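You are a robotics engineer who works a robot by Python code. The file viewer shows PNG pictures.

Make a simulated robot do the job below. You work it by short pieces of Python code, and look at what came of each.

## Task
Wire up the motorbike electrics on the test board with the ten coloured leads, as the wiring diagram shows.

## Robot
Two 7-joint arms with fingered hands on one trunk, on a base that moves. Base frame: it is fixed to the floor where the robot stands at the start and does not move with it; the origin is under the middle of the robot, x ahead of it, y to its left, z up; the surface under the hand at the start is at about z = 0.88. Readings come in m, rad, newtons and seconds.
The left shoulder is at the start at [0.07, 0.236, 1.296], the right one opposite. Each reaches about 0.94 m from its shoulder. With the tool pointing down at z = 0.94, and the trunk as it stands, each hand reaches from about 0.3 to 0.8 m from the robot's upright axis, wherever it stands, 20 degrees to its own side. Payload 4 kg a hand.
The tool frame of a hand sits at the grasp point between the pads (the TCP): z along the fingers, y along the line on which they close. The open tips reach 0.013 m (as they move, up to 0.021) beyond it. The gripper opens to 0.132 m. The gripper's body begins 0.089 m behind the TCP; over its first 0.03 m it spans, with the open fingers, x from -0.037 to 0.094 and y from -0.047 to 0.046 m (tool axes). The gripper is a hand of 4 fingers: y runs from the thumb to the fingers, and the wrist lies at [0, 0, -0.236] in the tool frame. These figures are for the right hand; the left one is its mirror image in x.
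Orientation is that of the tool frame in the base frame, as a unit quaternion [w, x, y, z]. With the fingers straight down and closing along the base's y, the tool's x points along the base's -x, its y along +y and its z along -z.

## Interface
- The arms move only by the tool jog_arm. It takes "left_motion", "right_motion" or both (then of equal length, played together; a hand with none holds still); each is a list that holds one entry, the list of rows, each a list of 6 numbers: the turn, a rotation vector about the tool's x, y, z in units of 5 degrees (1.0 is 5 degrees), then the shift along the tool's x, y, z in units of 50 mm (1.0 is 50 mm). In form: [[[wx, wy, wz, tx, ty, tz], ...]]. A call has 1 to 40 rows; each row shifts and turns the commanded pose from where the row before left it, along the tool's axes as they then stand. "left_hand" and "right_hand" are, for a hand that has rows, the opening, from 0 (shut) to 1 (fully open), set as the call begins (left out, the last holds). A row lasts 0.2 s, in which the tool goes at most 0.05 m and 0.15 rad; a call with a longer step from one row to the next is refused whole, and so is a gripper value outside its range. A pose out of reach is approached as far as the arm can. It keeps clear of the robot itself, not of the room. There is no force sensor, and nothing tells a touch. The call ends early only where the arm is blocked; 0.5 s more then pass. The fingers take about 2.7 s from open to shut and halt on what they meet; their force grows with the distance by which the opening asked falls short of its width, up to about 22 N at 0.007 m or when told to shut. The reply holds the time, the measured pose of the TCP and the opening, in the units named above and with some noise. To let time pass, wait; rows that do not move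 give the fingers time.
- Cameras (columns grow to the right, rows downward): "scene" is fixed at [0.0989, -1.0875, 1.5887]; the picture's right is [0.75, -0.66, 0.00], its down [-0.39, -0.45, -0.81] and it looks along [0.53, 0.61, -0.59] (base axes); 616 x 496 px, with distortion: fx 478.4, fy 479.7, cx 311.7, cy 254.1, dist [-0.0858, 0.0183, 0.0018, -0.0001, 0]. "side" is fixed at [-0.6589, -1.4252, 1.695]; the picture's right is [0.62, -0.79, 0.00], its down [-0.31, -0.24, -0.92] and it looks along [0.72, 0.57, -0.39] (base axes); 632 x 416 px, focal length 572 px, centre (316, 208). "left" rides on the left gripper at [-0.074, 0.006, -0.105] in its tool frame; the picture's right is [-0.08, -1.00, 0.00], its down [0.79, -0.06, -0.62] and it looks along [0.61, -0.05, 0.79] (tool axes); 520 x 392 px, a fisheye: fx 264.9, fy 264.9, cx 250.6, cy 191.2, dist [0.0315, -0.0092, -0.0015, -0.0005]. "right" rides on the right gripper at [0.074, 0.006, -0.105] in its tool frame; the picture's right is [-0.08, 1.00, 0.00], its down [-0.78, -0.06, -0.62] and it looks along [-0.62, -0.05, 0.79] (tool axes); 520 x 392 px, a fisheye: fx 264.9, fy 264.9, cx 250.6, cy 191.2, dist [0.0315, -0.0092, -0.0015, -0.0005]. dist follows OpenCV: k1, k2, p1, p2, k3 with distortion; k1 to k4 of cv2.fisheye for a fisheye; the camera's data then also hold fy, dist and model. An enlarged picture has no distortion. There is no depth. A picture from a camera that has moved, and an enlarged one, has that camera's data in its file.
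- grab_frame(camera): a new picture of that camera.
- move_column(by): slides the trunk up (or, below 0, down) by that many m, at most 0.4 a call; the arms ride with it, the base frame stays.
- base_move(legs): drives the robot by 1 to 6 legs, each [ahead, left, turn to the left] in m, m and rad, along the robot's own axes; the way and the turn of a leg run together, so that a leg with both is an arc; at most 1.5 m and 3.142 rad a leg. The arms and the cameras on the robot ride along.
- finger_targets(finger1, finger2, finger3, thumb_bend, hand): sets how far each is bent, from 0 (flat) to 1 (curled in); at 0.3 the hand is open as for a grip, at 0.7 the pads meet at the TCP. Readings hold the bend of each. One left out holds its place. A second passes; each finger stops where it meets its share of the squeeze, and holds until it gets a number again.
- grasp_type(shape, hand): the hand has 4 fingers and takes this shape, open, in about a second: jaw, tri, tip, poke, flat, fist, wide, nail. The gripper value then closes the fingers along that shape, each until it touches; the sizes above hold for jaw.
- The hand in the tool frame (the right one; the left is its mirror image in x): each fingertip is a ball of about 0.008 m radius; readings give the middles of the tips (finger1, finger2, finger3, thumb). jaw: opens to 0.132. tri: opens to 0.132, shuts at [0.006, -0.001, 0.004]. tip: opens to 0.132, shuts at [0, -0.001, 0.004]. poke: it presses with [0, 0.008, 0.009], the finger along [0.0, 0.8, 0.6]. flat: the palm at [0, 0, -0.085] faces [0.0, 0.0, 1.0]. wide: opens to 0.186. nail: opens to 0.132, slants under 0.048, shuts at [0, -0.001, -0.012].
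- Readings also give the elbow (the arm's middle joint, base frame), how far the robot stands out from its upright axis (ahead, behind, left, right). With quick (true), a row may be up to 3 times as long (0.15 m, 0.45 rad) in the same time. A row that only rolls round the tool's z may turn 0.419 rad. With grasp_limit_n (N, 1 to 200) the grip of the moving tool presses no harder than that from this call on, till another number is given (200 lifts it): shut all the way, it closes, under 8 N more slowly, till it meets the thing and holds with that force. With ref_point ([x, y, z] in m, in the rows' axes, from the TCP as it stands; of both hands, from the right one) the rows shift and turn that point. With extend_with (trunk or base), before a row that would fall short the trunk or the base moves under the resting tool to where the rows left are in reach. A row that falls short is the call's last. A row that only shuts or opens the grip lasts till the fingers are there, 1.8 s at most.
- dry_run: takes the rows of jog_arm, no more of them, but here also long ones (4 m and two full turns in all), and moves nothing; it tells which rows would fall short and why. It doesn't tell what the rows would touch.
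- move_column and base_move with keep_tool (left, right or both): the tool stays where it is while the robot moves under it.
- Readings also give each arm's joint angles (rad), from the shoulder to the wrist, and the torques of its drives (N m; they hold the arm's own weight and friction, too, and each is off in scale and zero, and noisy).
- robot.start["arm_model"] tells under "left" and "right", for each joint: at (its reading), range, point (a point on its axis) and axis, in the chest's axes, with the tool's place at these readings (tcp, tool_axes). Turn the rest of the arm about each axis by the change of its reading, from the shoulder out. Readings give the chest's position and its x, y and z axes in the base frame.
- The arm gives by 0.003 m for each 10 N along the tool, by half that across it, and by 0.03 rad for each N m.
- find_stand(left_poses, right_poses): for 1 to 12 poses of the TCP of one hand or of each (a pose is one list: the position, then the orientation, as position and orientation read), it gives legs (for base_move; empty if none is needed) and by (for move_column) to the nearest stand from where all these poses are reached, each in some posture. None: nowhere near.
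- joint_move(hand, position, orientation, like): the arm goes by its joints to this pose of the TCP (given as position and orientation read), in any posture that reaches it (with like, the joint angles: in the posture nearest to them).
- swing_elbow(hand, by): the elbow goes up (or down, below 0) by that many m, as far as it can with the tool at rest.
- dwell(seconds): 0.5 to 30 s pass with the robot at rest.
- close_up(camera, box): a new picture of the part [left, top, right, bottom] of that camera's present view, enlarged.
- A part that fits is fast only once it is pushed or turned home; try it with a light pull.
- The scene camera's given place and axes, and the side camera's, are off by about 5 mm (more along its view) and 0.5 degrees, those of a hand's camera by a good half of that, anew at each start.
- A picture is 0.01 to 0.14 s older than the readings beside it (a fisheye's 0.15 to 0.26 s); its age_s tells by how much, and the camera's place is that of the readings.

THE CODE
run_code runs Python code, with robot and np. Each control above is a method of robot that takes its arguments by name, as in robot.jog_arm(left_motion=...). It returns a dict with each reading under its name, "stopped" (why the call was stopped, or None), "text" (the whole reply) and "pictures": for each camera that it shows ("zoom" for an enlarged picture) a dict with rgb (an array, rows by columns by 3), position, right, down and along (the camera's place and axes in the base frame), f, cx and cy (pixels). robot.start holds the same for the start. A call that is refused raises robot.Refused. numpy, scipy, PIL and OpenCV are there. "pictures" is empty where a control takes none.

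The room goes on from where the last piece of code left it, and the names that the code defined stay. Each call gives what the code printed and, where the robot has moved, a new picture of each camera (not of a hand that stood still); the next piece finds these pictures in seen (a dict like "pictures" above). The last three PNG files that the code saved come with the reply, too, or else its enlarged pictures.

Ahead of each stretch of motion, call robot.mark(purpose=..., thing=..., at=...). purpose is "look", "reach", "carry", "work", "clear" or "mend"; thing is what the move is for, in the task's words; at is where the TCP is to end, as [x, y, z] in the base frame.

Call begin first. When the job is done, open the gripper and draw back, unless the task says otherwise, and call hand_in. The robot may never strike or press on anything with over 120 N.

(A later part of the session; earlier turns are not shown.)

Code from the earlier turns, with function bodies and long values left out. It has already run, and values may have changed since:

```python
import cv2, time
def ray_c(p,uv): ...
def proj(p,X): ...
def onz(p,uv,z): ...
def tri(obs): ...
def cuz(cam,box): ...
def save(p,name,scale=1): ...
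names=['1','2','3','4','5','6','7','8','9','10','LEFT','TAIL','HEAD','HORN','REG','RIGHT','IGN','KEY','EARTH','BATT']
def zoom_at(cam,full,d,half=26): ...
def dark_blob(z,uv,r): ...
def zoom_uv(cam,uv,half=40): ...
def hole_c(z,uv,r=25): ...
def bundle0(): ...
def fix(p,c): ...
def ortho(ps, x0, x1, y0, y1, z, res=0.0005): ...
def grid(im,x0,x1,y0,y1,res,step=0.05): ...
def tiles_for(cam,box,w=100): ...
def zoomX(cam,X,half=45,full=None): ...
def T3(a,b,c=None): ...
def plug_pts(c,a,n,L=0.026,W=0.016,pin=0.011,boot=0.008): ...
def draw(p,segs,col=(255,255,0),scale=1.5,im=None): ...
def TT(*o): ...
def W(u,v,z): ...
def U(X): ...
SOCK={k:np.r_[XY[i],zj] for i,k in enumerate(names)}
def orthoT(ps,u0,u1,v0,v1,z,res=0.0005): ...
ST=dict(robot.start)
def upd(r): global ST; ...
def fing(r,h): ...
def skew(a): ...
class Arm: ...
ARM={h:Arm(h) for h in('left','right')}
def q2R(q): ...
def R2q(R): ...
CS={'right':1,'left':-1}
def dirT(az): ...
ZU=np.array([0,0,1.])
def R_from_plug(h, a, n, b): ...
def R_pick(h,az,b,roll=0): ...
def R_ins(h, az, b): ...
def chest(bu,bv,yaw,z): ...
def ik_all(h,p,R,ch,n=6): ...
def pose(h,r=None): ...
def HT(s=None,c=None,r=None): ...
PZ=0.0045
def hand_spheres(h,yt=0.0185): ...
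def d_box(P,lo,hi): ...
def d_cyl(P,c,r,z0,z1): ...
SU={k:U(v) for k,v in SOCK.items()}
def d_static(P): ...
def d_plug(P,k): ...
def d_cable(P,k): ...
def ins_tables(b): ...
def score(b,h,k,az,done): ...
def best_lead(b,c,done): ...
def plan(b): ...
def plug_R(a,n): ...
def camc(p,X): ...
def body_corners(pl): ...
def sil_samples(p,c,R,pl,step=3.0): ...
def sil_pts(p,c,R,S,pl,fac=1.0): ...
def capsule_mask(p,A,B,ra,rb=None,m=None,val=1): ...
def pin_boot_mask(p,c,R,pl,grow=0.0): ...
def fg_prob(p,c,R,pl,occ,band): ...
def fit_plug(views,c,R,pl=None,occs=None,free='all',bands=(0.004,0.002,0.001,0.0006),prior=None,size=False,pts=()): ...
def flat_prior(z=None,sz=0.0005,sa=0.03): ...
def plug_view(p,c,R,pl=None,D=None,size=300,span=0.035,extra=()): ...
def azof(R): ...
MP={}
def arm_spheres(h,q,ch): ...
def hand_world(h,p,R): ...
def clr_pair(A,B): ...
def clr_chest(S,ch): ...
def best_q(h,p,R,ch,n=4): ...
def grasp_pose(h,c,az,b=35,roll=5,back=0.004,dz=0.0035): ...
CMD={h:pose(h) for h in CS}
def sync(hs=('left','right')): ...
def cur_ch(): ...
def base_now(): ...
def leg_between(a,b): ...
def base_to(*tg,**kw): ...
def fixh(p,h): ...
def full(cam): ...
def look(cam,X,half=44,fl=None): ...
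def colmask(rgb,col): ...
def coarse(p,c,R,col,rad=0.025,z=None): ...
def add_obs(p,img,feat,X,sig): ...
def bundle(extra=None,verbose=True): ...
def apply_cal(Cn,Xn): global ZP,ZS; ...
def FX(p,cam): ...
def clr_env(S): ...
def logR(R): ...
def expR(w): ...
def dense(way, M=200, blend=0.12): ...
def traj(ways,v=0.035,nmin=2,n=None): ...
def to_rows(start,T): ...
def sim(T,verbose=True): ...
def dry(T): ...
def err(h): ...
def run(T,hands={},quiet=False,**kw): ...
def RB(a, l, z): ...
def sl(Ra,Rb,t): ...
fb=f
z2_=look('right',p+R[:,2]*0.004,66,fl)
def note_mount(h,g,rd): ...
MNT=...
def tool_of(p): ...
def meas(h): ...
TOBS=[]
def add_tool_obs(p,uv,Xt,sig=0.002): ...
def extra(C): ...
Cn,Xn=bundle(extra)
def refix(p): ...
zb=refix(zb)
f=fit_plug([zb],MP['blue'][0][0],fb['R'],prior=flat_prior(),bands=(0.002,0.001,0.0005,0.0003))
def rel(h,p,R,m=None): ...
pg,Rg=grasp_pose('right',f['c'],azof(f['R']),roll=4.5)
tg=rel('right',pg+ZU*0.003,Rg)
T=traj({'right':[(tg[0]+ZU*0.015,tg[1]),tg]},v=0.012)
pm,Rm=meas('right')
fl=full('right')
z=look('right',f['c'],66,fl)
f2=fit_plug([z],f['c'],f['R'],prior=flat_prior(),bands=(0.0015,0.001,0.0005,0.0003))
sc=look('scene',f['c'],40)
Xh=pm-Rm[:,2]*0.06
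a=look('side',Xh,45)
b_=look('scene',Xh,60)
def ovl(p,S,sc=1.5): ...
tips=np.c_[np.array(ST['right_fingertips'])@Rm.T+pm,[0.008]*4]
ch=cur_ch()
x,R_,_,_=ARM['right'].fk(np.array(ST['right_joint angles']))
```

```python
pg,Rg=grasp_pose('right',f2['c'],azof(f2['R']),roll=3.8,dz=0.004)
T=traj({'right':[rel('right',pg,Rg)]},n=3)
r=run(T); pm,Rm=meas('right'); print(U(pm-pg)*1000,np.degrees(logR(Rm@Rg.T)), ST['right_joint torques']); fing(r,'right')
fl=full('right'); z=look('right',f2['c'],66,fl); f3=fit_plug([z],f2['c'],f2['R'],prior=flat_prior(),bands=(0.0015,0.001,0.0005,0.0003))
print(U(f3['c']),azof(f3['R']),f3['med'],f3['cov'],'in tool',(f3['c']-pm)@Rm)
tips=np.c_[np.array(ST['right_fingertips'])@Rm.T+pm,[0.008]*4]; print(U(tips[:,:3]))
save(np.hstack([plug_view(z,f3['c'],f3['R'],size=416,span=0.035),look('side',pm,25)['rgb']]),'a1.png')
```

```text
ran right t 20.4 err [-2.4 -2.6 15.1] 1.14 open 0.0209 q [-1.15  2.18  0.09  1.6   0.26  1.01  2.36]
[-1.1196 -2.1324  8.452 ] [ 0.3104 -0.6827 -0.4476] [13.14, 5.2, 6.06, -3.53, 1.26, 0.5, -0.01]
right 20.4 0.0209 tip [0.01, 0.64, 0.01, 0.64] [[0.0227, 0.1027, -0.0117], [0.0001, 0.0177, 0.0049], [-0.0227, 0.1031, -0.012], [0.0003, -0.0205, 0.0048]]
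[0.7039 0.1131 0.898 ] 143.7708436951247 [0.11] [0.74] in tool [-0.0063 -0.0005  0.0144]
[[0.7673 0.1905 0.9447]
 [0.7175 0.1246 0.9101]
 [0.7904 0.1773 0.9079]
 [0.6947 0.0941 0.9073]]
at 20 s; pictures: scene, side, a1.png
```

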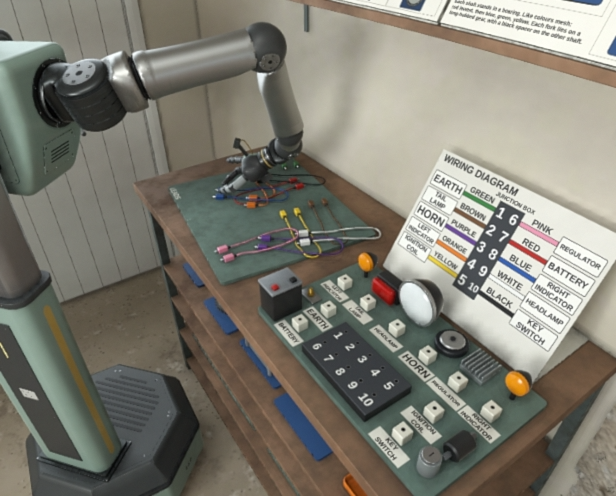

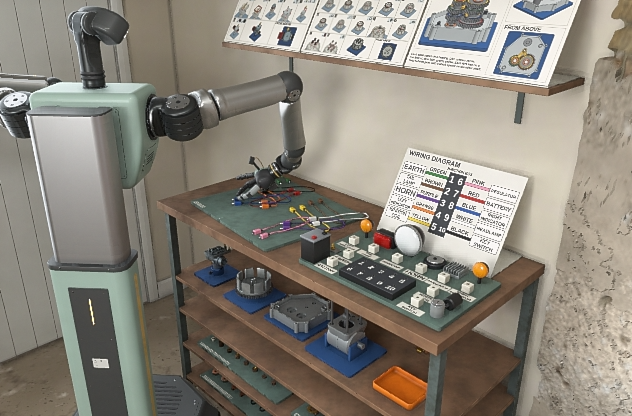

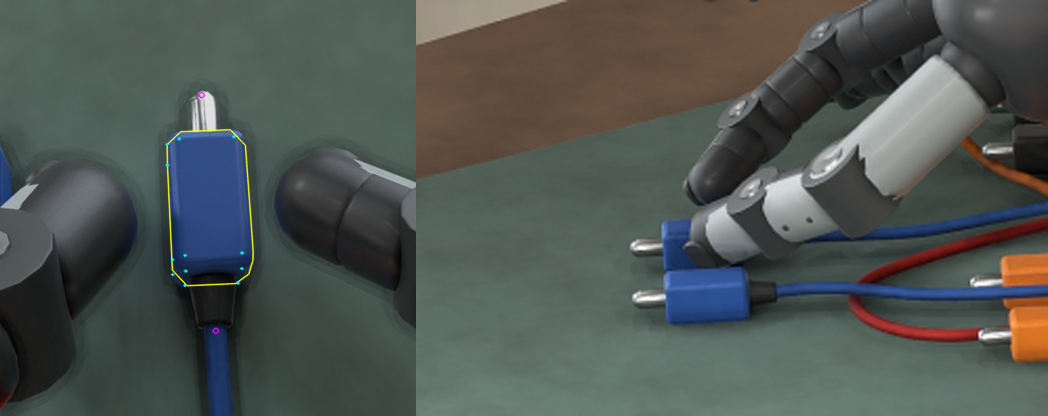

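```python
print(r['text'])
Rm_=q2R(ST['right_orientation'])
for dz in (-0.001,-0.007,0.05):
    d=robot.dry_run(right_motion=[[list(np.r_[0,0,0,Rm_.T@ZU*dz/0.05])]]); print(dz,d['text'])
ch=cur_ch(); o=ik_all('right',pg,Rg,ch,10)
for m,q in o: print(round(m,2),np.round(q,2),np.round(U(ch[1]@ARM['right'].fk(q)[2][3]+ch[0]),3))
print(U(ST['right_elbow']))
```

```text
time_s: 20.4
left_position: [0.4843, 0.5102, 1.0314]
left_orientation: [-0.01, 0.966, 0.036, 0.256]
left_opening: 0.0407
left_shape: tip
left_bend: [0.03, 0.58, 0.03, 0.58]
left_fingertips: [[-0.0233, 0.1002, -0.0103], [0.0002, 0.0279, 0.0047], [0.0234, 0.0992, -0.01], [0.0004, -0.0295, 0.0037]]
left_joint angles: [2.019, 1.105, -2.068, 2.241, -0.937, -0.185, 0.546]
left_joint torques: [14.47, -5.4, 9.73, 0.48, 1.29, -0.54, -0.15]
left_elbow: [0.0733, 0.6075, 1.3587]
right_position: [0.7178, 0.0219, 0.9129]
right_orientation: [-0.413, 0.315, 0.83, 0.204]
right_opening: 0.0209
right_shape: tip
right_bend: [0.01, 0.64, 0.01, 0.64]
right_fingertips: [[0.0227, 0.1027, -0.0117], [0.0001, 0.0177, 0.0049], [-0.0227, 0.1031, -0.012], [0.0003, -0.0205, 0.0048]]
right_joint angles: [-1.147, 2.182, 0.087, 1.597, 0.265, 1.009, 2.358]
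right_joint torques: [13.14, 5.2, 6.06, -3.53, 1.26, 0.5, -0.01]
right_elbow: [0.6915, -0.2445, 1.349]
right hand out of reach, approached as far as the arm can: row 3 (row 3: joint 1 at its end (1 is at the shoulder); short by 0.004 m and 0.0 rad)
right joints allow a turn about the tool's z of: [0.698, -5.411]
trunk travel left (down, up): [-0.775, 0.165]
robot x, y, heading: [0.1744, 0.0349, 0.602]
stands out: [0.556, 0.288, 0.609, 0.592]
chest position: [0.1812, 0.0328, 1.2948]
chest axes: [[0.8223, 0.5691, -0.0029], [-0.5691, 0.8223, 0.0006], [0.0027, 0.0011, 1.0]]
-0.001 every row is in reach
right fingertips at the last pose, as now bent (base frame): [[0.785, 0.097, 0.944], [0.728, 0.037, 0.909], [0.807, 0.081, 0.906], [0.702, 0.009, 0.907]]
-0.007 right hand would fall short: row 1 (row 1: joint 1 at its end (1 is at the shoulder); short by 0.006 m and 0.0 rad; another posture of the arm reaches the last pose; with extend_with the robot looks for a place from which the rows are in reach)
right fingertips at the last pose, as now bent (base frame): [[0.785, 0.097, 0.938], [0.728, 0.037, 0.903], [0.807, 0.081, 0.9], [0.703, 0.009, 0.901]]
0.05 every row is in reach
right fingertips at the last pose, as now bent (base frame): [[0.785, 0.097, 0.995], [0.728, 0.038, 0.96], [0.807, 0.081, 0.957], [0.702, 0.01, 0.958]]
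0.32 [ 1.1   1.19 -1.5   1.41 -1.14  0.85  1.53] [ 0.694 -0.213  1.226]
0.31 [ 1.09  1.19 -1.49  1.41 -1.15  0.85  1.53] [ 0.694 -0.213  1.225]
0.31 [ 1.09  1.19 -1.48  1.4  -1.16  0.85  1.53] [ 0.694 -0.213  1.224]
0.3 [ 1.07  1.19 -1.46  1.4  -1.17  0.84  1.52] [ 0.693 -0.213  1.222]
[ 0.7162 -0.158   1.349 ]
at 20 s; pictures: scene, side
```

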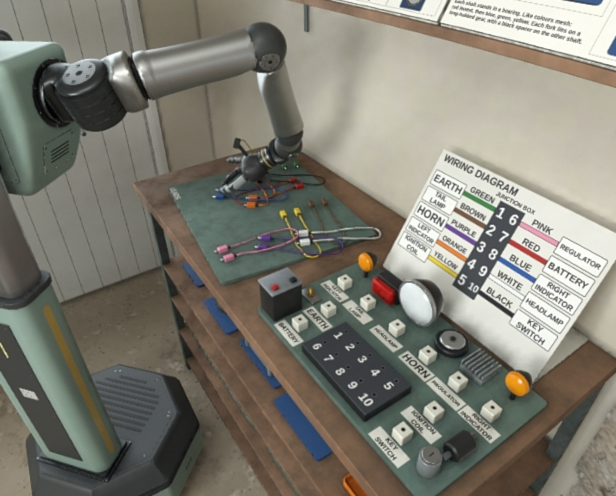

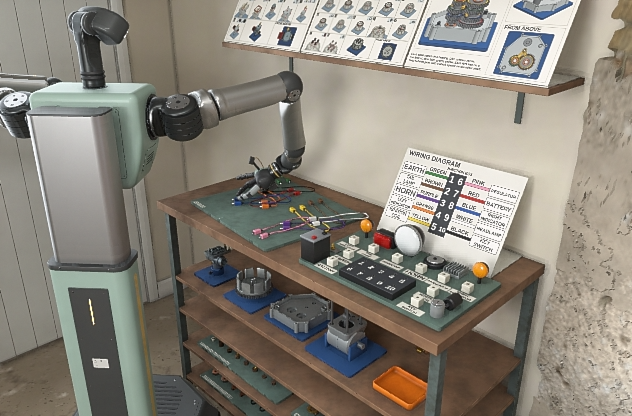

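```python
KNOWN=('time_s','left_','right_','trunk travel','robot x','stands out','chest ')
def odd(r):
    for l in r['text'].split('\n'):
        if l and not l.startswith(KNOWN) and 'joints allow' not in l: print(' !!',l)
def upd(r):
    for k,v in r.items():
        if k!='pictures': ST[k]=v
    odd(r); return r
r=upd(robot.move_column(by=-0.0068)); sync(); print(ST['right_position'],ST['right_joint torques'],ST['chest position'])
fl=full('right'); pm,Rm=tool_of(fl); z=look('right',f2['c'],66,fl); f3=fit_plug([z],f2['c'],f2['R'],prior=flat_prior(),bands=(0.0015,0.001,0.0005,0.0003))
print(U(f3['c']),azof(f3['R']),f3['med'],f3['cov'],'in tool',(f3['c']-pm)@Rm,'pinch above axis',(pm+Rm@[0,-0.001,PZ]-f3['c'])[2])
save(np.hstack([plug_view(z,f3['c'],f3['R'],size=416,span=0.035),look('side',pm,25)['rgb']]),'a1.png')
```

```text
[0.7174, 0.021, 0.9057] [13.46, 5.5, 6.1, -3.34, 1.25, 0.39, -0.08] [0.1816, 0.0338, 1.2863]
[0.7051 0.1147 0.8974] 143.96210994907184 [0.24] [0.77] in tool [-0.0014  0.0006  0.011 ] pinch above axis 0.0048013233554784485
at 21 s; pictures: scene, right, left, side, a1.png
```

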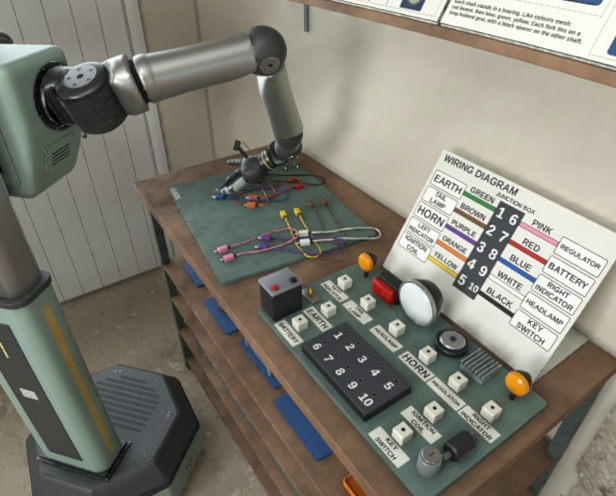

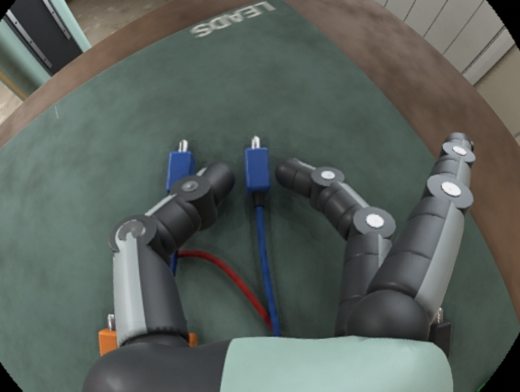

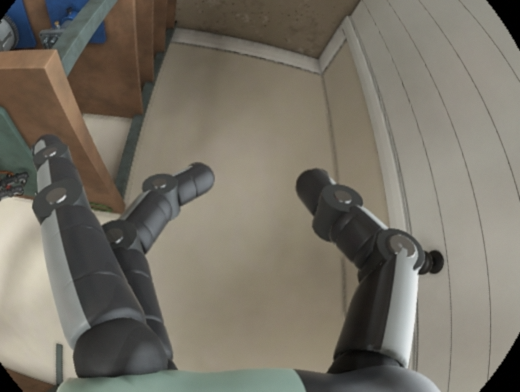

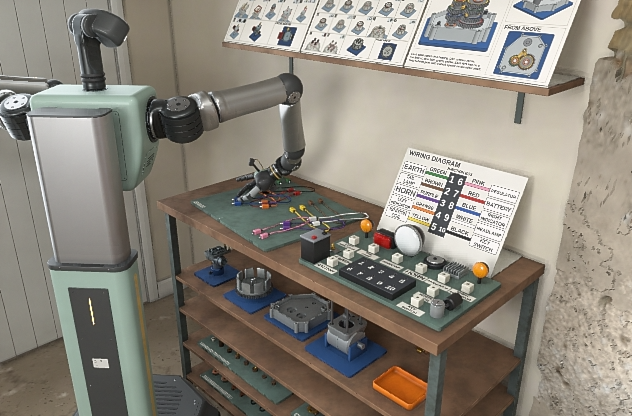

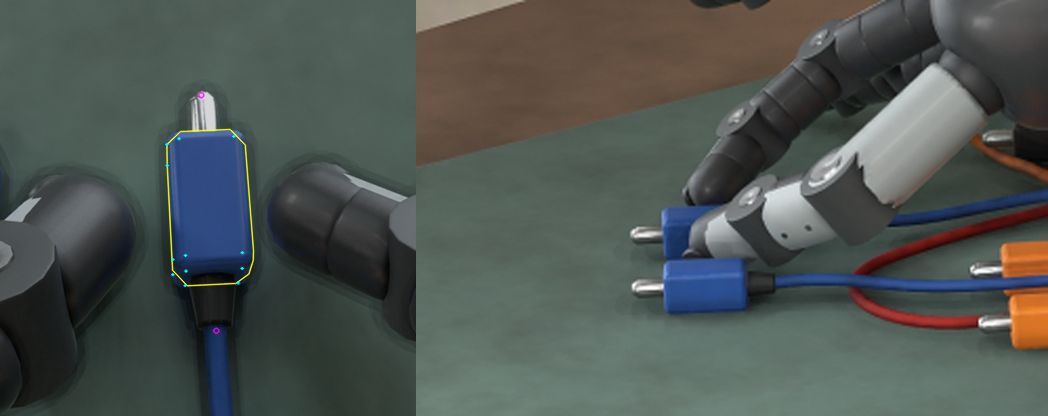

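```python
out=[]
for cam in ('side','scene'):
    s_=look(cam,pm,22); fo=fit_plug([s_],MP['blue'][1][0],f3['R'],prior=flat_prior(f3['c'][2],0.0001),bands=(0.003,0.001,0.0005))
    zo=look('right',MP['blue'][1][0],50,fl); fo2=fit_plug([zo],MP['blue'][1][0],f3['R'],prior=flat_prior(f3['c'][2],0.0001),bands=(0.003,0.001,0.0005))
    d=fo['c']-fo2['c']; print(cam,d*1000,fo['med'],fo['cov'],fo2['cov'])
    tips=np.c_[np.array(ST['right_fingertips'])@Rm.T+pm+d,[0.008]*4]
    im=ovl(s_,tips[[1,3]],1.0); im=draw(s_,plug_pts(f3['c']+d,f3['R'][:,0],ZU,L=0.024,W=0.013,pin=0.009,boot=0.009),(255,0,255),1.0,im); out.append(im[:416])
save(np.hstack(out),'a1.png')
```

```text
side [ 0.7665  1.4773 -0.0182] [0.17] [0.72] [0.56]
scene [ 0.0379  1.5292 -0.0021] [0.23] [0.75] [0.34]
at 21 s; pictures: a1.png
```

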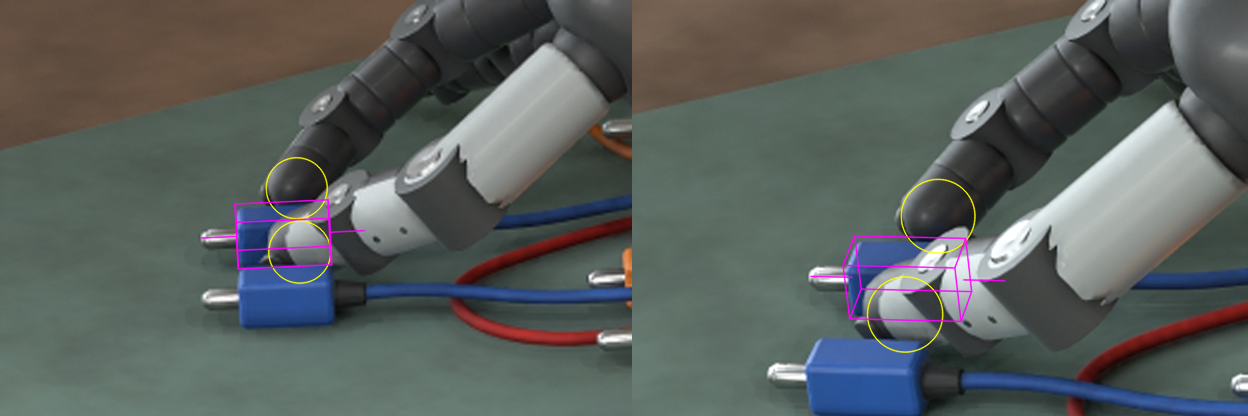

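```python
r=upd(robot.move_column(by=-0.0015)); sync(); print(ST['right_position'],ST['right_joint torques'])
def grip(h,o,n=1,**kw):
    r=upd(robot.jog_arm(**{h+'_motion':[[[0.0]*6]*n],h+'_hand':float(o)},**kw)); print(' grip',h,'t',r['time_s'],'open',r[h+'_opening'],r[h+'_bend'],r[h+'_fingertips'][1],r[h+'_fingertips'][3]); return r
def occ_fingers(p,h,grow=0.0008):
    pm,Rm=tool_of(p) if p['cam']==h else meas(h); m=np.zeros(p['rgb'].shape[:2],np.uint8)
    for t,sg,r_ in ((ST[h+'_fingertips'][1],1,0.0078),(ST[h+'_fingertips'][3],-1,0.009)):
        t=np.array(t); capsule_mask(p,pm+Rm@t,pm+Rm@(t+[0,sg*0.010,-0.016]),r_+grow,r_+grow+0.001,m)
    return m
def inhand(h,col,cT,RT_,show=True,bands=(0.002,0.001,0.0005,0.0003),co=True):
    fl=full(h); pm,Rm=tool_of(fl); c=pm+Rm@cT; z=look(h,c+Rm@RT_[:,0]*0.003,56,fl)
    if co: c,_=coarse(z,c,Rm@RT_,col,0.005)
    f=fit_plug([z],c,Rm@RT_,occs=[occ_fingers(z,h)],bands=bands)
    cT=(f['c']-pm)@Rm; RT_=Rm.T@f['R']; a=RT_[:,0]
    print(' inhand',h,'c',np.round(cT*1000,1),'b',round(np.degrees(np.arctan2(a[0]*CS[h],a[2])),1),'side',round(np.degrees(np.arcsin(a[1])),1),'roll',round(np.degrees(np.arcsin(RT_[1,2])),1),f['med'],f['cov'],'sd',np.round(f['sd'],2))
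    return cT,RT_,z,f
robot.mark(purpose='reach',thing='blue lead',at=[float(x) for x in pm])
r=grip('right',0.0); print(ST['right_position'],ST['right_joint torques'])
cT,RTl,z,f=inhand('right','blue',(f3['c']-pm)@Rm,Rm.T@f3['R'])
save(np.hstack([plug_view(z,f['c'],f['R'],size=416,span=0.03),look('side',pm,22)['rgb']]),'a1.png')
```

```text
[0.7175, 0.0209, 0.9054] [12.41, 4.49, 5.33, -3.66, 0.77, -0.02, -0.04]
 grip right t 22.8 open 0.0068 [0.04, 0.69, 0.04, 0.67] [0.0005, 0.0113, 0.0049] [-0.0005, -0.0146, 0.0034]
[0.7179, 0.021, 0.9049] [12.88, 5.05, 5.75, -3.5, 1.04, -0.31, -0.1]
 inhand right c [-0.3 -1.6 10.3] b 33.5 side -1.4 roll 4.8 [0.04] [0.28] sd [0.59 0.68 2.06 6.99 7.87 0.74]
at 23 s; pictures: scene, right, side, a1.png
```

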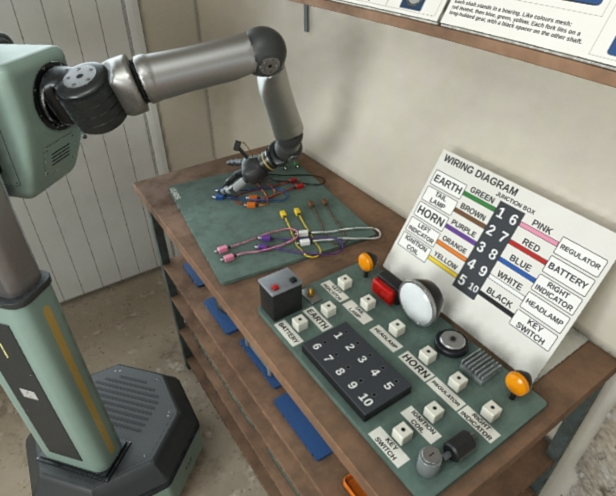

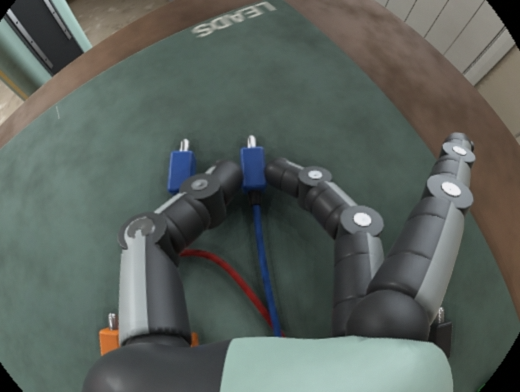

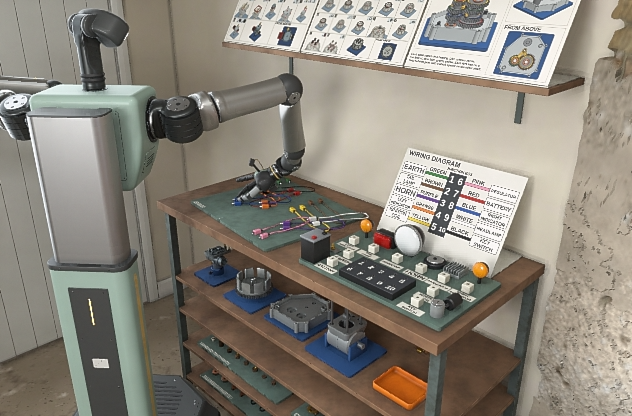

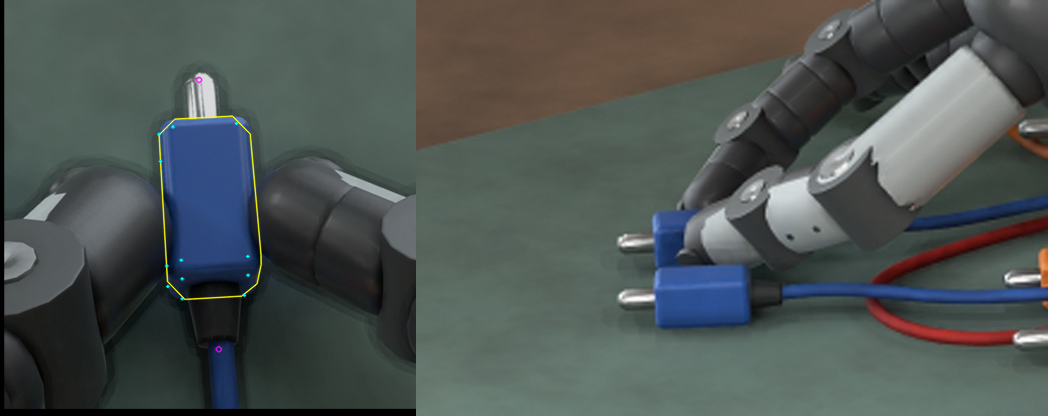

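```python
robot.mark(purpose='carry',thing='blue lead',at=[float(x) for x in SOCK['RIGHT']+ZU*0.014])
p,R=CMD['right']; T=traj({'right':[(p+ZU*0.08,R)]},v=0.02); r=run(T); fing(r,'right')
cT,RTl,z,f=inhand('right','blue',cT,RTl); pm,Rm=meas('right')
save(np.hstack([plug_view(z,f['c'],f['R'],size=416,span=0.03),look('side',pm,22)['rgb']]),'a1.png')
save(look('scene',pm-ZU*0.04,70),'a2.png')
```

```text
ran right t 24.5 err [-0.5 -0.9 -1. ] 0.59 open 0.0061 q [-0.82  2.17 -0.05  1.73  0.14  1.06  2.37]
right 24.5 0.0061 tip [0.16, 0.68, 0.24, 0.68] [[0.0226, 0.0876, 0.0], [0.0005, 0.0113, 0.0049], [-0.0231, 0.0804, 0.0031], [-0.0005, -0.0146, 0.0034]]
 inhand right c [ 0.  -1.8  9.6] b 32.4 side -1.1 roll 4.3 [0.21] [0.27] sd [0.21 0.26 0.96 3.37 3.28 0.35]
at 25 s; pictures: scene, right, side, a1.png, a2.png
```

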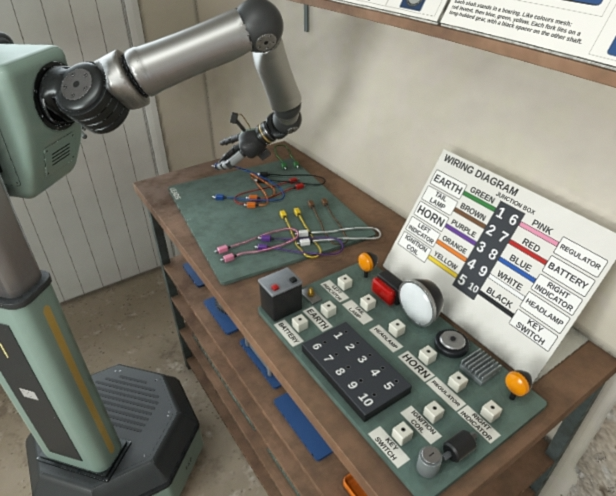

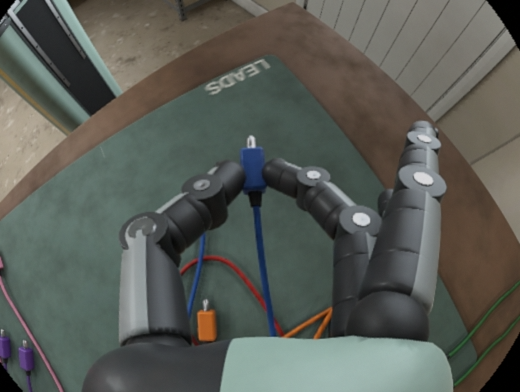

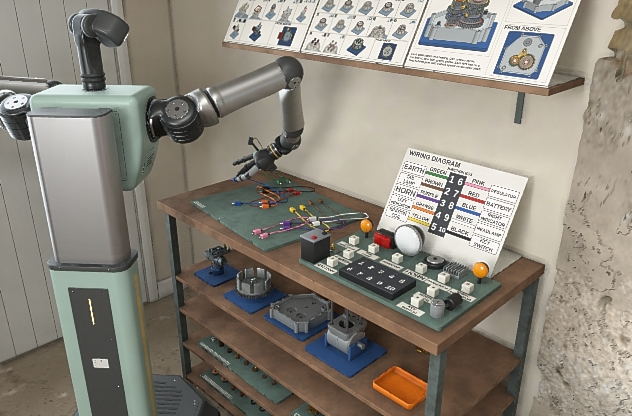

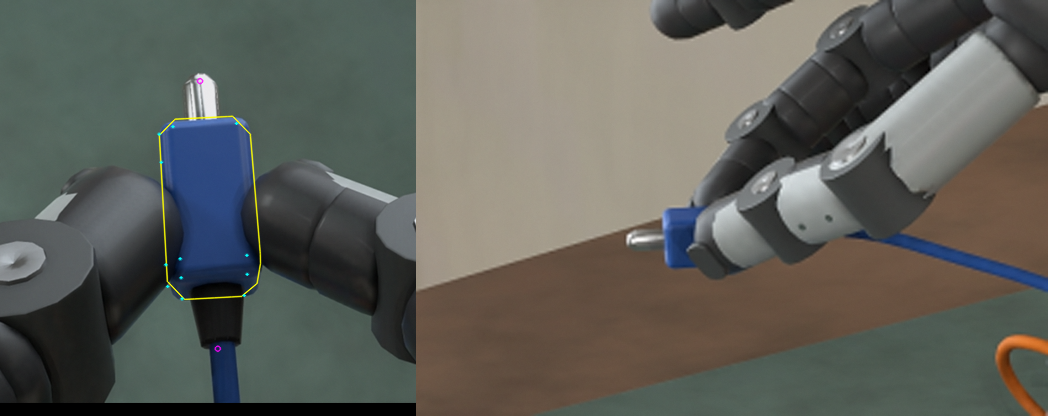

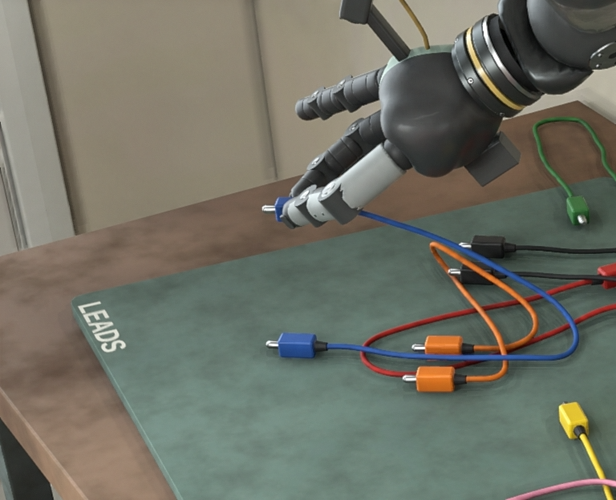

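```python
d=robot.dry_run(right_motion=[[[0.0]*6]]); tp=np.array(d['right fingertips at the last pose, as now bent (base frame)']); print((tp-pm)@Rm)
r=upd(robot.dwell(seconds=0.5)); fing(r,'right')
```

```text
[[ 0.0213  0.0857  0.    ]
 [-0.0018  0.0102  0.0051]
 [-0.0249  0.0794  0.0035]
 [-0.002  -0.0147  0.0052]]
right 25.1 0.0061 tip [0.16, 0.68, 0.24, 0.68] [[0.0226, 0.0876, 0.0], [0.0005, 0.0113, 0.0049], [-0.0231, 0.0804, 0.0031], [-0.0005, -0.0146, 0.0034]]
at 25 s; pictures: scene, side
```

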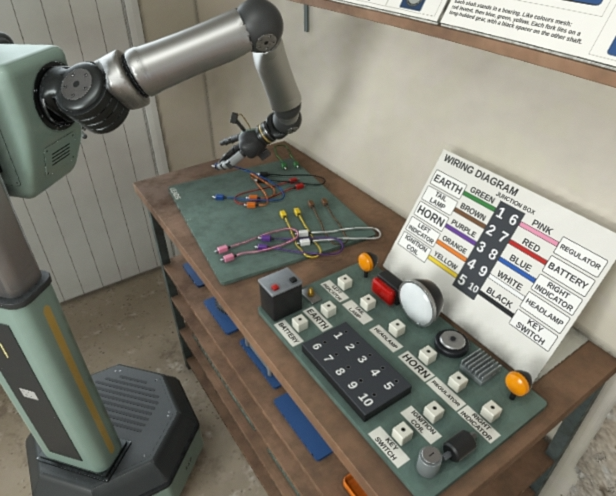

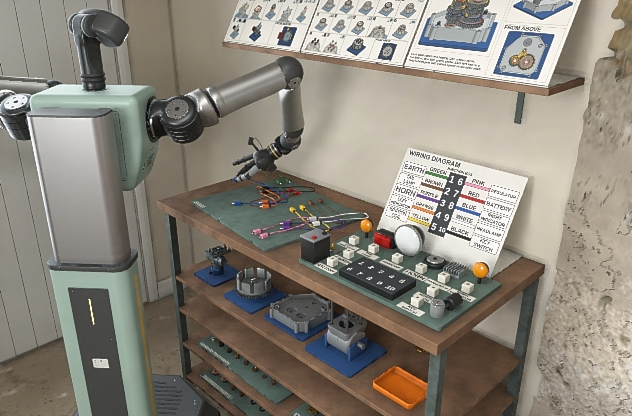

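```python
yaw=base_now()[2]; p,R=CMD['right']
RA=R_pick('right',yaw+65,35,0); pA=RB(0.52,0.05,1.37)
w1=(W(0.63,0.17,1.15),sl(R,RA,0.35)); w2=(W(0.56,0.27,1.33),sl(R,RA,0.7))
print(U(pA))
T=traj({'right':[w1,w2,(pA,RA)]},v=0.03); rep,pair=sim(T); ok=dry(T)
```

```text
[0.5322 0.4398 1.37  ]
 sim right jm,arm,hand,err [0.03  0.078 0.092 0.107] [-1.12  2.54  1.86  1.53 -1.2   0.59  2.97]
 sim rows 26 pair 0.214
 dry: right hand would fall short: row 14, 15, 16, 17, 18, 19, 20, 21, 22, 23, 24, 25, 26 (row 14: joint 1, 7 at its end (1 is at the shoulder); short by 0.021 m and 0.017 rad; another posture of the arm reaches the last pose; with extend_with the robot looks for a place from which the rows are in reach)
at 25 s; pictures: scene, side
```

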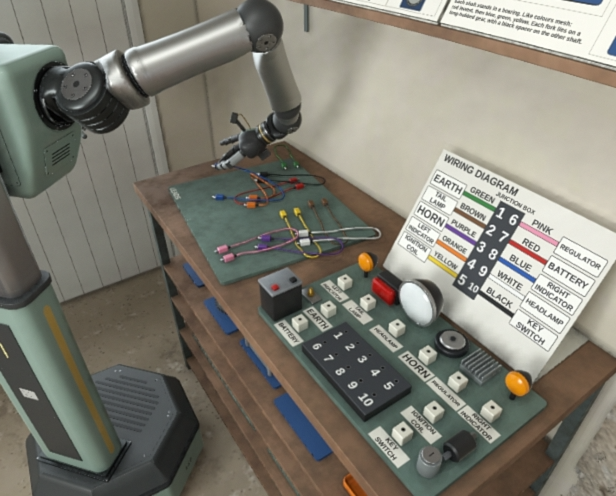

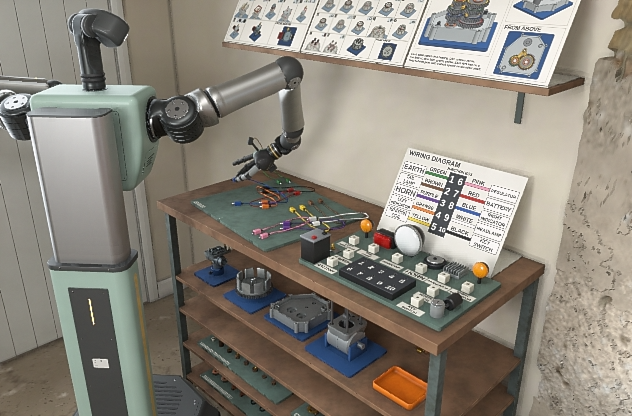

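```python
ch=cur_ch(); q_now=np.array(ST['right_joint angles'])
def ik_near(h,p,R,q,ch=None,it=60,center=0.05):
    ch=ch or cur_ch(); return ARM[h].ik((p-ch[0])@ch[1],ch[1].T@R,q,it=it,center=center)
def fkw(h,q,ch=None):
    ch=ch or cur_ch(); x,R,_,_=ARM[h].fk(q); return ch[1]@x+ch[0],ch[1]@R
def flip(q):
    q=q.copy(); q[0]+=np.pi; q[1]=np.pi-q[1]; q[2]-=np.pi*np.sign(q[2]+1.0); return q
res=[]
for u,v,z in [(0.60,0.05,1.25),(0.60,0.15,1.25),(0.55,0.1,1.28),(0.55,0.2,1.28),(0.62,0.0,1.28),(0.55,0.0,1.28),(0.6,-0.05,1.28)]:
    for az in (80,110,140):
        for b in (35,50):
            P_=W(u,v,z); R_=R_pick('right',az,b,0); q=q_now.copy()
            for t in np.linspace(0,1,8)[1:]: q,e,m=ik_near('right',p*(1-t)+P_*t,sl(R,R_,t),q,it=20)
            if e>1e-3: continue
            q2,e2,m2=ik_near('right',pA,RA,np.array([1.6,1.0,-1.5,1.6,-0.8,0.5,1.5]))
            path=[q*(1-t)+q2*t for t in np.linspace(0,1,15)]; X=np.array([fkw('right',x)[0] for x in path]); d=np.linalg.norm(X-np.linspace(P_,pA,15),axis=1).max()
            ce=min(min(clr_env(arm_spheres('right',x,ch)),clr_env(hand_world('right',*fkw('right',x)))) for x in path)
            res.append((round(d,3),u,v,z,az,b,round(m,2),round(ce,3),np.round(q,2)))
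print(q2,e2,m2)
for x in sorted(res,key=lambda t:t[0])[:12]: print(x)
```

```text
[ 1.6027  0.443  -0.722   1.5813 -1.4361  0.182   2.972 ] 0.07973447450451061 0.029999999999999805
(np.float64(0.097), 0.55, 0.1, 1.28, 140, 35, np.float64(0.2), np.float64(0.048), array([ 0.83,  1.67, -0.22,  2.28, -0.99,  1.18,  2.8 ]))
(np.float64(0.113), 0.6, 0.05, 1.25, 110, 35, np.float64(0.03), np.float64(0.073), array([ 1.71,  2.03, -1.07,  2.41, -0.99,  0.97,  2.97]))
(np.float64(0.119), 0.6, 0.05, 1.25, 140, 35, np.float64(0.36), np.float64(0.015), array([ 0.71,  1.91, -0.38,  2.16, -1.  ,  1.29,  2.41]))
(np.float64(0.123), 0.62, 0.0, 1.28, 110, 35, np.float64(0.2), np.float64(0.04), array([ 1.48,  2.12, -0.87,  2.27, -1.04,  1.15,  2.81]))
(np.float64(0.123), 0.55, 0.0, 1.28, 140, 35, np.float64(0.24), np.float64(0.031), array([ 1.06,  2.07, -0.58,  2.28, -1.04,  1.44,  2.43]))
(np.float64(0.132), 0.62, 0.0, 1.28, 110, 50, np.float64(0.21), np.float64(0.033), array([ 1.09,  2.13, -0.45,  2.27, -1.13,  1.12,  2.79]))
(np.float64(0.141), 0.55, 0.0, 1.28, 140, 50, np.float64(0.2), np.float64(0.028), array([ 0.82,  2.16, -0.24,  2.31, -1.1 ,  1.38,  2.41]))
(np.float64(0.143), 0.6, -0.05, 1.28, 110, 35, np.float64(0.26), np.float64(0.03), array([ 1.45,  2.28, -0.86,  2.26, -1.13,  1.28,  2.61]))
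(np.float64(0.145), 0.6, 0.05, 1.25, 140, 50, np.float64(0.31), np.float64(0.01), array([ 0.47,  2.04, -0.06,  2.21, -1.04,  1.21,  2.43]))
(np.float64(0.15), 0.6, -0.05, 1.28, 110, 50, np.float64(0.23), np.float64(0.027), array([ 1.16,  2.31, -0.55,  2.28, -1.19,  1.24,  2.59]))
(np.float64(0.151), 0.62, 0.0, 1.28, 140, 35, np.float64(0.42), np.float64(-0.0), array([ 0.57,  2.14, -0.37,  2.04, -1.05,  1.49,  2.14]))
(np.float64(0.156), 0.55, 0.1, 1.28, 140, 50, np.float64(0.19), np.float64(0.019), array([ 0.26,  1.91,  0.38,  2.29, -0.97,  1.17,  2.81]))
at 25 s; pictures: none, as the robot has not moved
```

```python
for (a_,l_,z_,az) in [(0.52,-0.12,1.25,45),(0.5,-0.2,1.25,45),(0.45,-0.2,1.25,30),(0.5,-0.08,1.25,60)]:
    RA=R_ins('right',yaw+az,0); pA=RB(a_,l_,z_); Rv=R_ins('right',-36.5,0)
    w1=(p*0.5+pA*0.5+ZU*0.0-dirT(0)*0.02,expR(ZU*np.radians(30))@sl(R,Rv,0.85))
    print(U(pA)); T=traj({'right':[w1,(pA,RA)]},v=0.03); rep,pair=sim(T); ok=dry(T)
    o=ik_all('right',pA,RA,ch,8); print([(round(m,2),np.round(q,2)) for m,q in o[:2]])
```

```text
[0.6453 0.3129 1.25  ]
 sim right jm,arm,hand,err [0.03  0.079 0.09  0.053] [-0.79  2.54  1.3   1.79 -1.44  0.63  0.42]
 sim rows 34 pair 0.225
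 dry: right hand would fall short: row 21, 22, 23, 24, 25, 26, 27, 28, 29, 31, 34 (row 21: joint 2, 5 at its end (1 is at the shoulder); short by 0.006 m and 0.052 rad; another posture of the arm reaches the last pose; with extend_with the robot looks for a place from which the rows are in reach)
[(np.float64(0.18), array([ 2.53,  0.27, -2.21,  1.58, -1.29,  0.91,  0.35])), (np.float64(0.18), array([ 2.53,  0.27, -2.21,  1.58, -1.29,  0.91,  0.35]))]
[0.6836 0.2399 1.25  ]
 sim right jm,arm,hand,err [0.03  0.073 0.09  0.02 ] [-0.62  2.54  1.05  1.78 -1.44  0.74  0.26]
 sim rows 34 pair 0.271
 dry: right hand would fall short: row 27, 29, 31 (row 27: joint 2, 5 at its end (1 is at the shoulder); short by 0.005 m and 0.052 rad; another posture of the arm reaches the last pose; with extend_with the robot looks for a place from which the rows are in reach)
[(np.float64(0.11), array([ 2.6 ,  0.46, -2.26,  1.71, -1.36,  0.85,  0.23])), (np.float64(0.11), array([ 2.6 ,  0.46, -2.26,  1.71, -1.36,  0.85,  0.23]))]
[0.6463 0.2066 1.25  ]
 sim right jm,arm,hand,err [0.03  0.079 0.09  0.004] [-0.53  2.54  1.04  1.91 -1.44  0.8   0.61]
 sim rows 30 pair 0.273
 dry: every row is in reach
[(np.float64(0.09), array([ 2.66,  0.57, -2.18,  1.9 , -1.37,  0.84,  0.62]))]
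[0.6038 0.3294 1.25  ]
 sim right jm,arm,hand,err [0.03  0.083 0.09  0.063] [-0.85  2.54  1.42  1.86 -1.44  0.61  0.28]
 sim rows 37 pair 0.203
 dry: right hand would fall short: row 21, 22, 23, 24, 25, 26, 27, 28, 29, 30, 31, 33, 35 (row 21: joint 2, 5 at its end (1 is at the shoulder); short by 0.007 m and 0.052 rad; another posture of the arm reaches the last pose; with extend_with the robot looks for a place from which the rows are in reach)
[(np.float64(0.2), array([ 2.53,  0.23, -2.13,  1.62, -1.27,  0.91,  0.21]))]
at 25 s; pictures: scene, side
```

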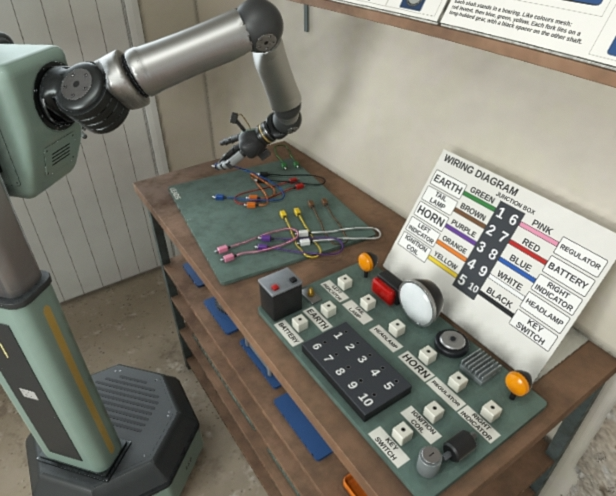

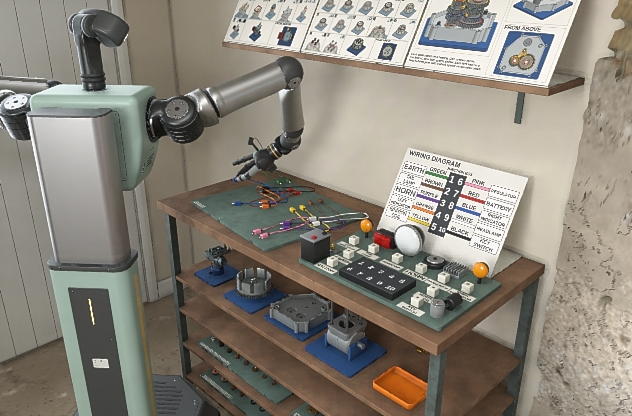

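```python
RA=R_ins('right',yaw+55,18); pA=RB(0.50,-0.10,1.13)
q2,e2,m2=ik_near('right',pA,RA,np.array([2.0,0.6,-1.9,1.8,-1.0,0.5,0.3]),it=100); print(U(pA),q2,e2,m2)
res=[]
for a_ in (0.33,0.38,0.43):
  for l_ in (-0.36,-0.3,-0.24):
    for z_ in (1.08,1.13):
      for az in (10,50):
        P_=RB(a_,l_,z_); R_=R_ins('right',az,0); q=q_now.copy()
        for t in np.linspace(0,1,8)[1:]: q,e,m=ik_near('right',p*(1-t)+P_*t,sl(R,R_,t),q,it=20)
        if e>1e-3: continue
        path=[q*(1-t)+q2*t for t in np.linspace(0,1,15)]; FK=[fkw('right',x) for x in path]; X=np.array([k[0] for k in FK]); d=np.linalg.norm(X-np.linspace(P_,pA,15),axis=1).max()
        ce=min(min(clr_env(arm_spheres('right',x,ch)),clr_env(hand_world('right',*k))) for x,k in zip(path,FK)); tilt=max(np.degrees(np.arccos(-k[1][2,2])) for k in FK)
        res.append((round(d,3),a_,l_,z_,az,np.round(U(P_),2),round(m,2),round(ce,3),round(tilt),np.round(q,2)))
for x in sorted(res,key=lambda t:t[0])[:8]: print(x)
```

```text
[0.6171 0.3145 1.13  ] [ 2.1387  0.697  -1.8385  2.0459 -1.1616  0.3037  0.4674] 9.094279949955192e-07 0.3045017657844862
(np.float64(0.047), 0.33, -0.36, 1.08, 10, array([0.66, 0.01, 1.08]), np.float64(0.06), np.float64(0.072), 40, array([-0.03,  2.21,  0.09,  2.45, -1.08,  0.42,  1.58]))
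(np.float64(0.047), 0.33, -0.36, 1.08, 50, array([0.66, 0.01, 1.08]), np.float64(0.06), np.float64(0.072), 40, array([-0.03,  2.21,  0.09,  2.45, -1.08,  0.42,  0.88]))
(np.float64(0.051), 0.33, -0.36, 1.13, 10, array([0.66, 0.01, 1.13]), np.float64(0.09), np.float64(0.073), 41, array([ 0.08,  2.26,  0.13,  2.42, -1.13,  0.59,  1.55]))
(np.float64(0.051), 0.33, -0.36, 1.13, 50, array([0.66, 0.01, 1.13]), np.float64(0.09), np.float64(0.073), 41, array([ 0.08,  2.26,  0.13,  2.42, -1.13,  0.59,  0.86]))
(np.float64(0.063), 0.33, -0.3, 1.13, 10, array([0.62, 0.05, 1.13]), np.float64(0.03), np.float64(0.072), 42, array([-0.22,  2.14,  0.61,  2.48, -1.28,  0.59,  1.79]))
(np.float64(0.063), 0.33, -0.3, 1.13, 50, array([0.62, 0.05, 1.13]), np.float64(0.03), np.float64(0.072), 42, array([-0.21,  2.15,  0.6 ,  2.48, -1.27,  0.59,  1.1 ]))
(np.float64(0.08), 0.38, -0.36, 1.08, 10, array([0.7 , 0.04, 1.08]), np.float64(0.22), np.float64(0.072), 41, array([-0.24,  2.24,  0.24,  2.29, -1.07,  0.43,  1.55]))
(np.float64(0.081), 0.38, -0.36, 1.08, 50, array([0.7 , 0.04, 1.08]), np.float64(0.22), np.float64(0.072), 41, array([-0.24,  2.24,  0.23,  2.29, -1.07,  0.43,  0.85]))
at 25 s; pictures: none, as the robot has not moved
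```

```python
P1=(RB(0.35,-0.35,1.11),R_ins('right',10,0))
T=traj({'right':[P1]},v=0.035); rep,pair=sim(T)
if dry(T):
    r=run(T); fing(r,'right')
    try:
        r=upd(robot.joint_move(hand='right',position=[float(x) for x in pA],orientation=[float(x) for x in R2q(RA)],like=[float(x) for x in q2])); sync(); print(r['stopped'],r['time_s'],r['right_joint angles'],U(ST['right_position']))
        r=upd(robot.move_column(by=0.14)); sync(); print(r['stopped'],r['time_s'],ST['chest position']); fing(r,'right')
    except robot.Refused as e: print('refused',e)
```

```text
sim right jm,arm,hand,err [0.126 0.079 0.091 0.   ] [-0.07  2.24  0.21  2.39 -1.11  0.52  1.59]
 sim rows 14 pair 0.374
 dry: every row is in reach
 ran right t 29.1 err [ 1.3 -1.3 -3.5] 0.35 open 0.0067 q [-0.02  2.5   0.01  2.4  -0.78  0.55  1.63]
right 29.1 0.0067 tip [0.15, 0.68, 0.27, 0.67] [[0.0228, 0.0888, -0.0009], [0.0005, 0.0113, 0.0049], [-0.0235, 0.0769, 0.0024], [-0.0005, -0.0146, 0.0034]]
refused it found no way there; nothing moved
at 29 s; pictures: scene, right, side
```

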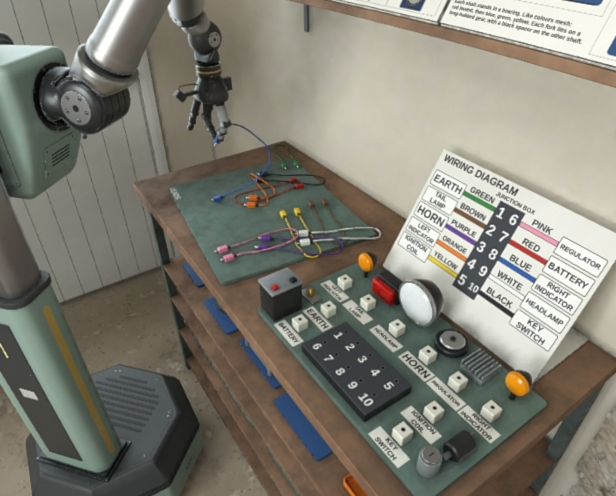

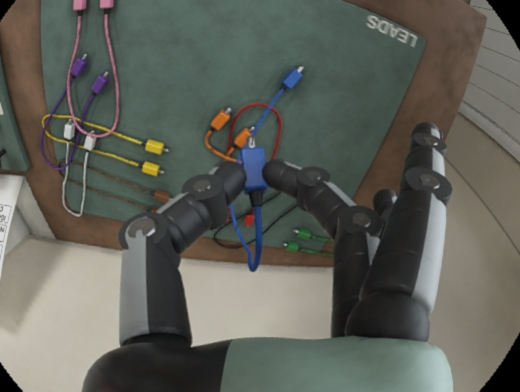

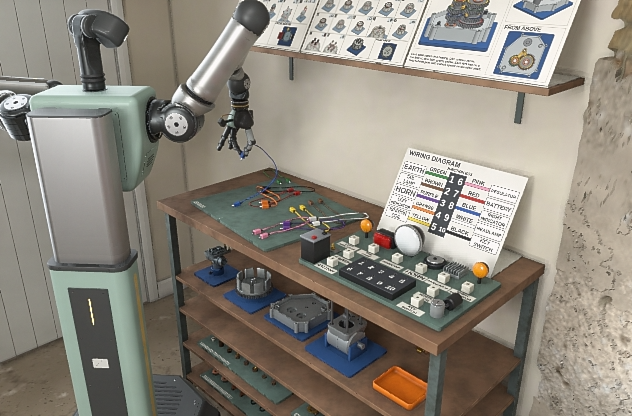

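```python
ch=cur_ch(); q_now=np.array(ST['right_joint angles']); p,R=CMD['right']; res=[]
for a_ in (0.45,0.52):
  for l_ in (-0.35,-0.25,-0.15):
    for z_ in (1.10,1.16):
      for az,b in ((30,25),(55,25),(55,35),(80,30)):
        P_=RB(a_,l_,z_); R_=R_ins('right',yaw+az,b)
        for seed in ([0.8,1.2,-0.5,2.1,-1.1,0.3,0.5],[1.8,1.0,-1.6,2.1,-1.1,0.3,0.5]):
          for cen in (0.0,0.05):
            q2,e,m=ik_near('right',P_,R_,np.array(seed),it=40,center=cen)
            if e>1e-3 or q2[1]>1.4 or m<0.1: continue
            path=[q_now*(1-t)+q2*t for t in np.linspace(0,1,11)]; FK=[fkw('right',x) for x in path]; X=np.array([k[0] for k in FK]); L=np.linspace(p,P_,11); d=np.linalg.norm(X-L,axis=1).max()
            ce=min(min(clr_env(arm_spheres('right',x,ch)),clr_env(hand_world('right',*k))) for x,k in zip(path,FK))
            res.append((round(d,3),round(X[:,2].min()-min(p[2],z_),3),a_,l_,z_,az,b,round(m,2),round(ce,3),np.round(q2,2)))
for x in sorted(res,key=lambda t:t[0])[:10]: print(x)
q2=np.array([2.1387,0.697,-1.8385,2.0459,-1.1616,0.3037,0.4674]); X=np.array([fkw('right',q_now*(1-t)+q2*t)[0] for t in np.linspace(0,1,11)]); print(U(X))
```

```text
(np.float64(0.058), np.float64(-0.004), 0.45, -0.25, 1.1, 55, 35, np.float64(0.18), np.float64(0.128), array([ 0.9 ,  1.39, -0.56,  2.31, -1.29,  0.19, -0.01]))
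(np.float64(0.066), np.float64(-0.001), 0.45, -0.15, 1.16, 30, 25, np.float64(0.13), np.float64(0.087), array([ 2.25,  0.91, -1.74,  2.38, -1.27,  0.19,  1.03]))
(np.float64(0.066), np.float64(-0.001), 0.45, -0.15, 1.16, 30, 25, np.float64(0.13), np.float64(0.087), array([ 2.26,  0.91, -1.75,  2.38, -1.26,  0.19,  1.03]))
(np.float64(0.071), np.float64(-0.001), 0.45, -0.25, 1.16, 55, 35, np.float64(0.13), np.float64(0.118), array([ 1.48,  1.4 , -0.97,  2.28, -1.33,  0.33,  0.07]))
(np.float64(0.074), np.float64(-0.001), 0.45, -0.15, 1.16, 55, 25, np.float64(0.22), np.float64(0.088), array([ 2.14,  1.01, -1.68,  2.29, -1.22,  0.31,  0.46]))
(np.float64(0.075), np.float64(-0.001), 0.45, -0.15, 1.16, 55, 25, np.float64(0.22), np.float64(0.086), array([ 2.11,  1.01, -1.63,  2.29, -1.25,  0.31,  0.45]))
(np.float64(0.076), np.float64(-0.001), 0.45, -0.15, 1.16, 55, 25, np.float64(0.16), np.float64(0.083), array([ 2.03,  1.01, -1.53,  2.29, -1.3 ,  0.3 ,  0.45]))
(np.float64(0.078), np.float64(-0.001), 0.45, -0.25, 1.16, 55, 25, np.float64(0.11), np.float64(0.113), array([ 2.16,  1.26, -1.69,  2.23, -1.36,  0.39,  0.14]))
(np.float64(0.078), np.float64(-0.016), 0.45, -0.15, 1.1, 55, 25, np.float64(0.18), np.float64(0.083), array([ 1.97,  1.03, -1.68,  2.33, -1.18,  0.15,  0.42]))
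(np.float64(0.078), np.float64(-0.001), 0.45, -0.15, 1.16, 55, 35, np.float64(0.13), np.float64(0.098), array([ 1.96,  1.17, -1.51,  2.38, -1.15,  0.21,  0.41]))
[[0.6699 0.0273 1.1093]
 [0.6943 0.0204 1.1183]
 [0.7066 0.0273 1.1149]
 [0.7089 0.0528 1.1057]
 [0.7016 0.0954 1.0982]
 [0.6847 0.1482 1.0968]
 [0.6597 0.2022 1.1012]
 [0.6317 0.2491 1.1081]
 [0.6087 0.2837 1.1139]
 [0.6008 0.305  1.1188]
 [0.6154 0.3141 1.1293]]
at 29 s; pictures: none, as the robot has not moved
```

```python
def jmove(h,p,R,like=None):
    try:
        kw={} if like is None else {'like':[float(x) for x in like]}
        r=upd(robot.joint_move(hand=h,position=[float(x) for x in p],orientation=[float(x) for x in R2q(R)],**kw)); sync([h]); print('jmove',r['stopped'],r['time_s'],r[h+'_joint angles'],U(ST[h+'_position'])); return True
    except robot.Refused as e: print('refused',e); return False
cand=sorted(res,key=lambda t:t[0])
for x in [cand[4],cand[1],cand[0],cand[3],cand[9]]:
    if jmove('right',RB(*x[2:5]),R_ins('right',yaw+x[5],x[6]),x[9]): print(x); break
fing(ST,'right')
```

```text
refused it found no way there; nothing moved
refused it found no way there; nothing moved
refused it found no way there; nothing moved
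refused it found no way there; nothing moved
refused it found no way there; nothing moved
right 29.1 0.0067 tip [0.15, 0.68, 0.27, 0.67] [[0.0228, 0.0888, -0.0009], [0.0005, 0.0113, 0.0049], [-0.0235, 0.0769, 0.0024], [-0.0005, -0.0146, 0.0034]]
at 31 s; pictures: scene, side
```

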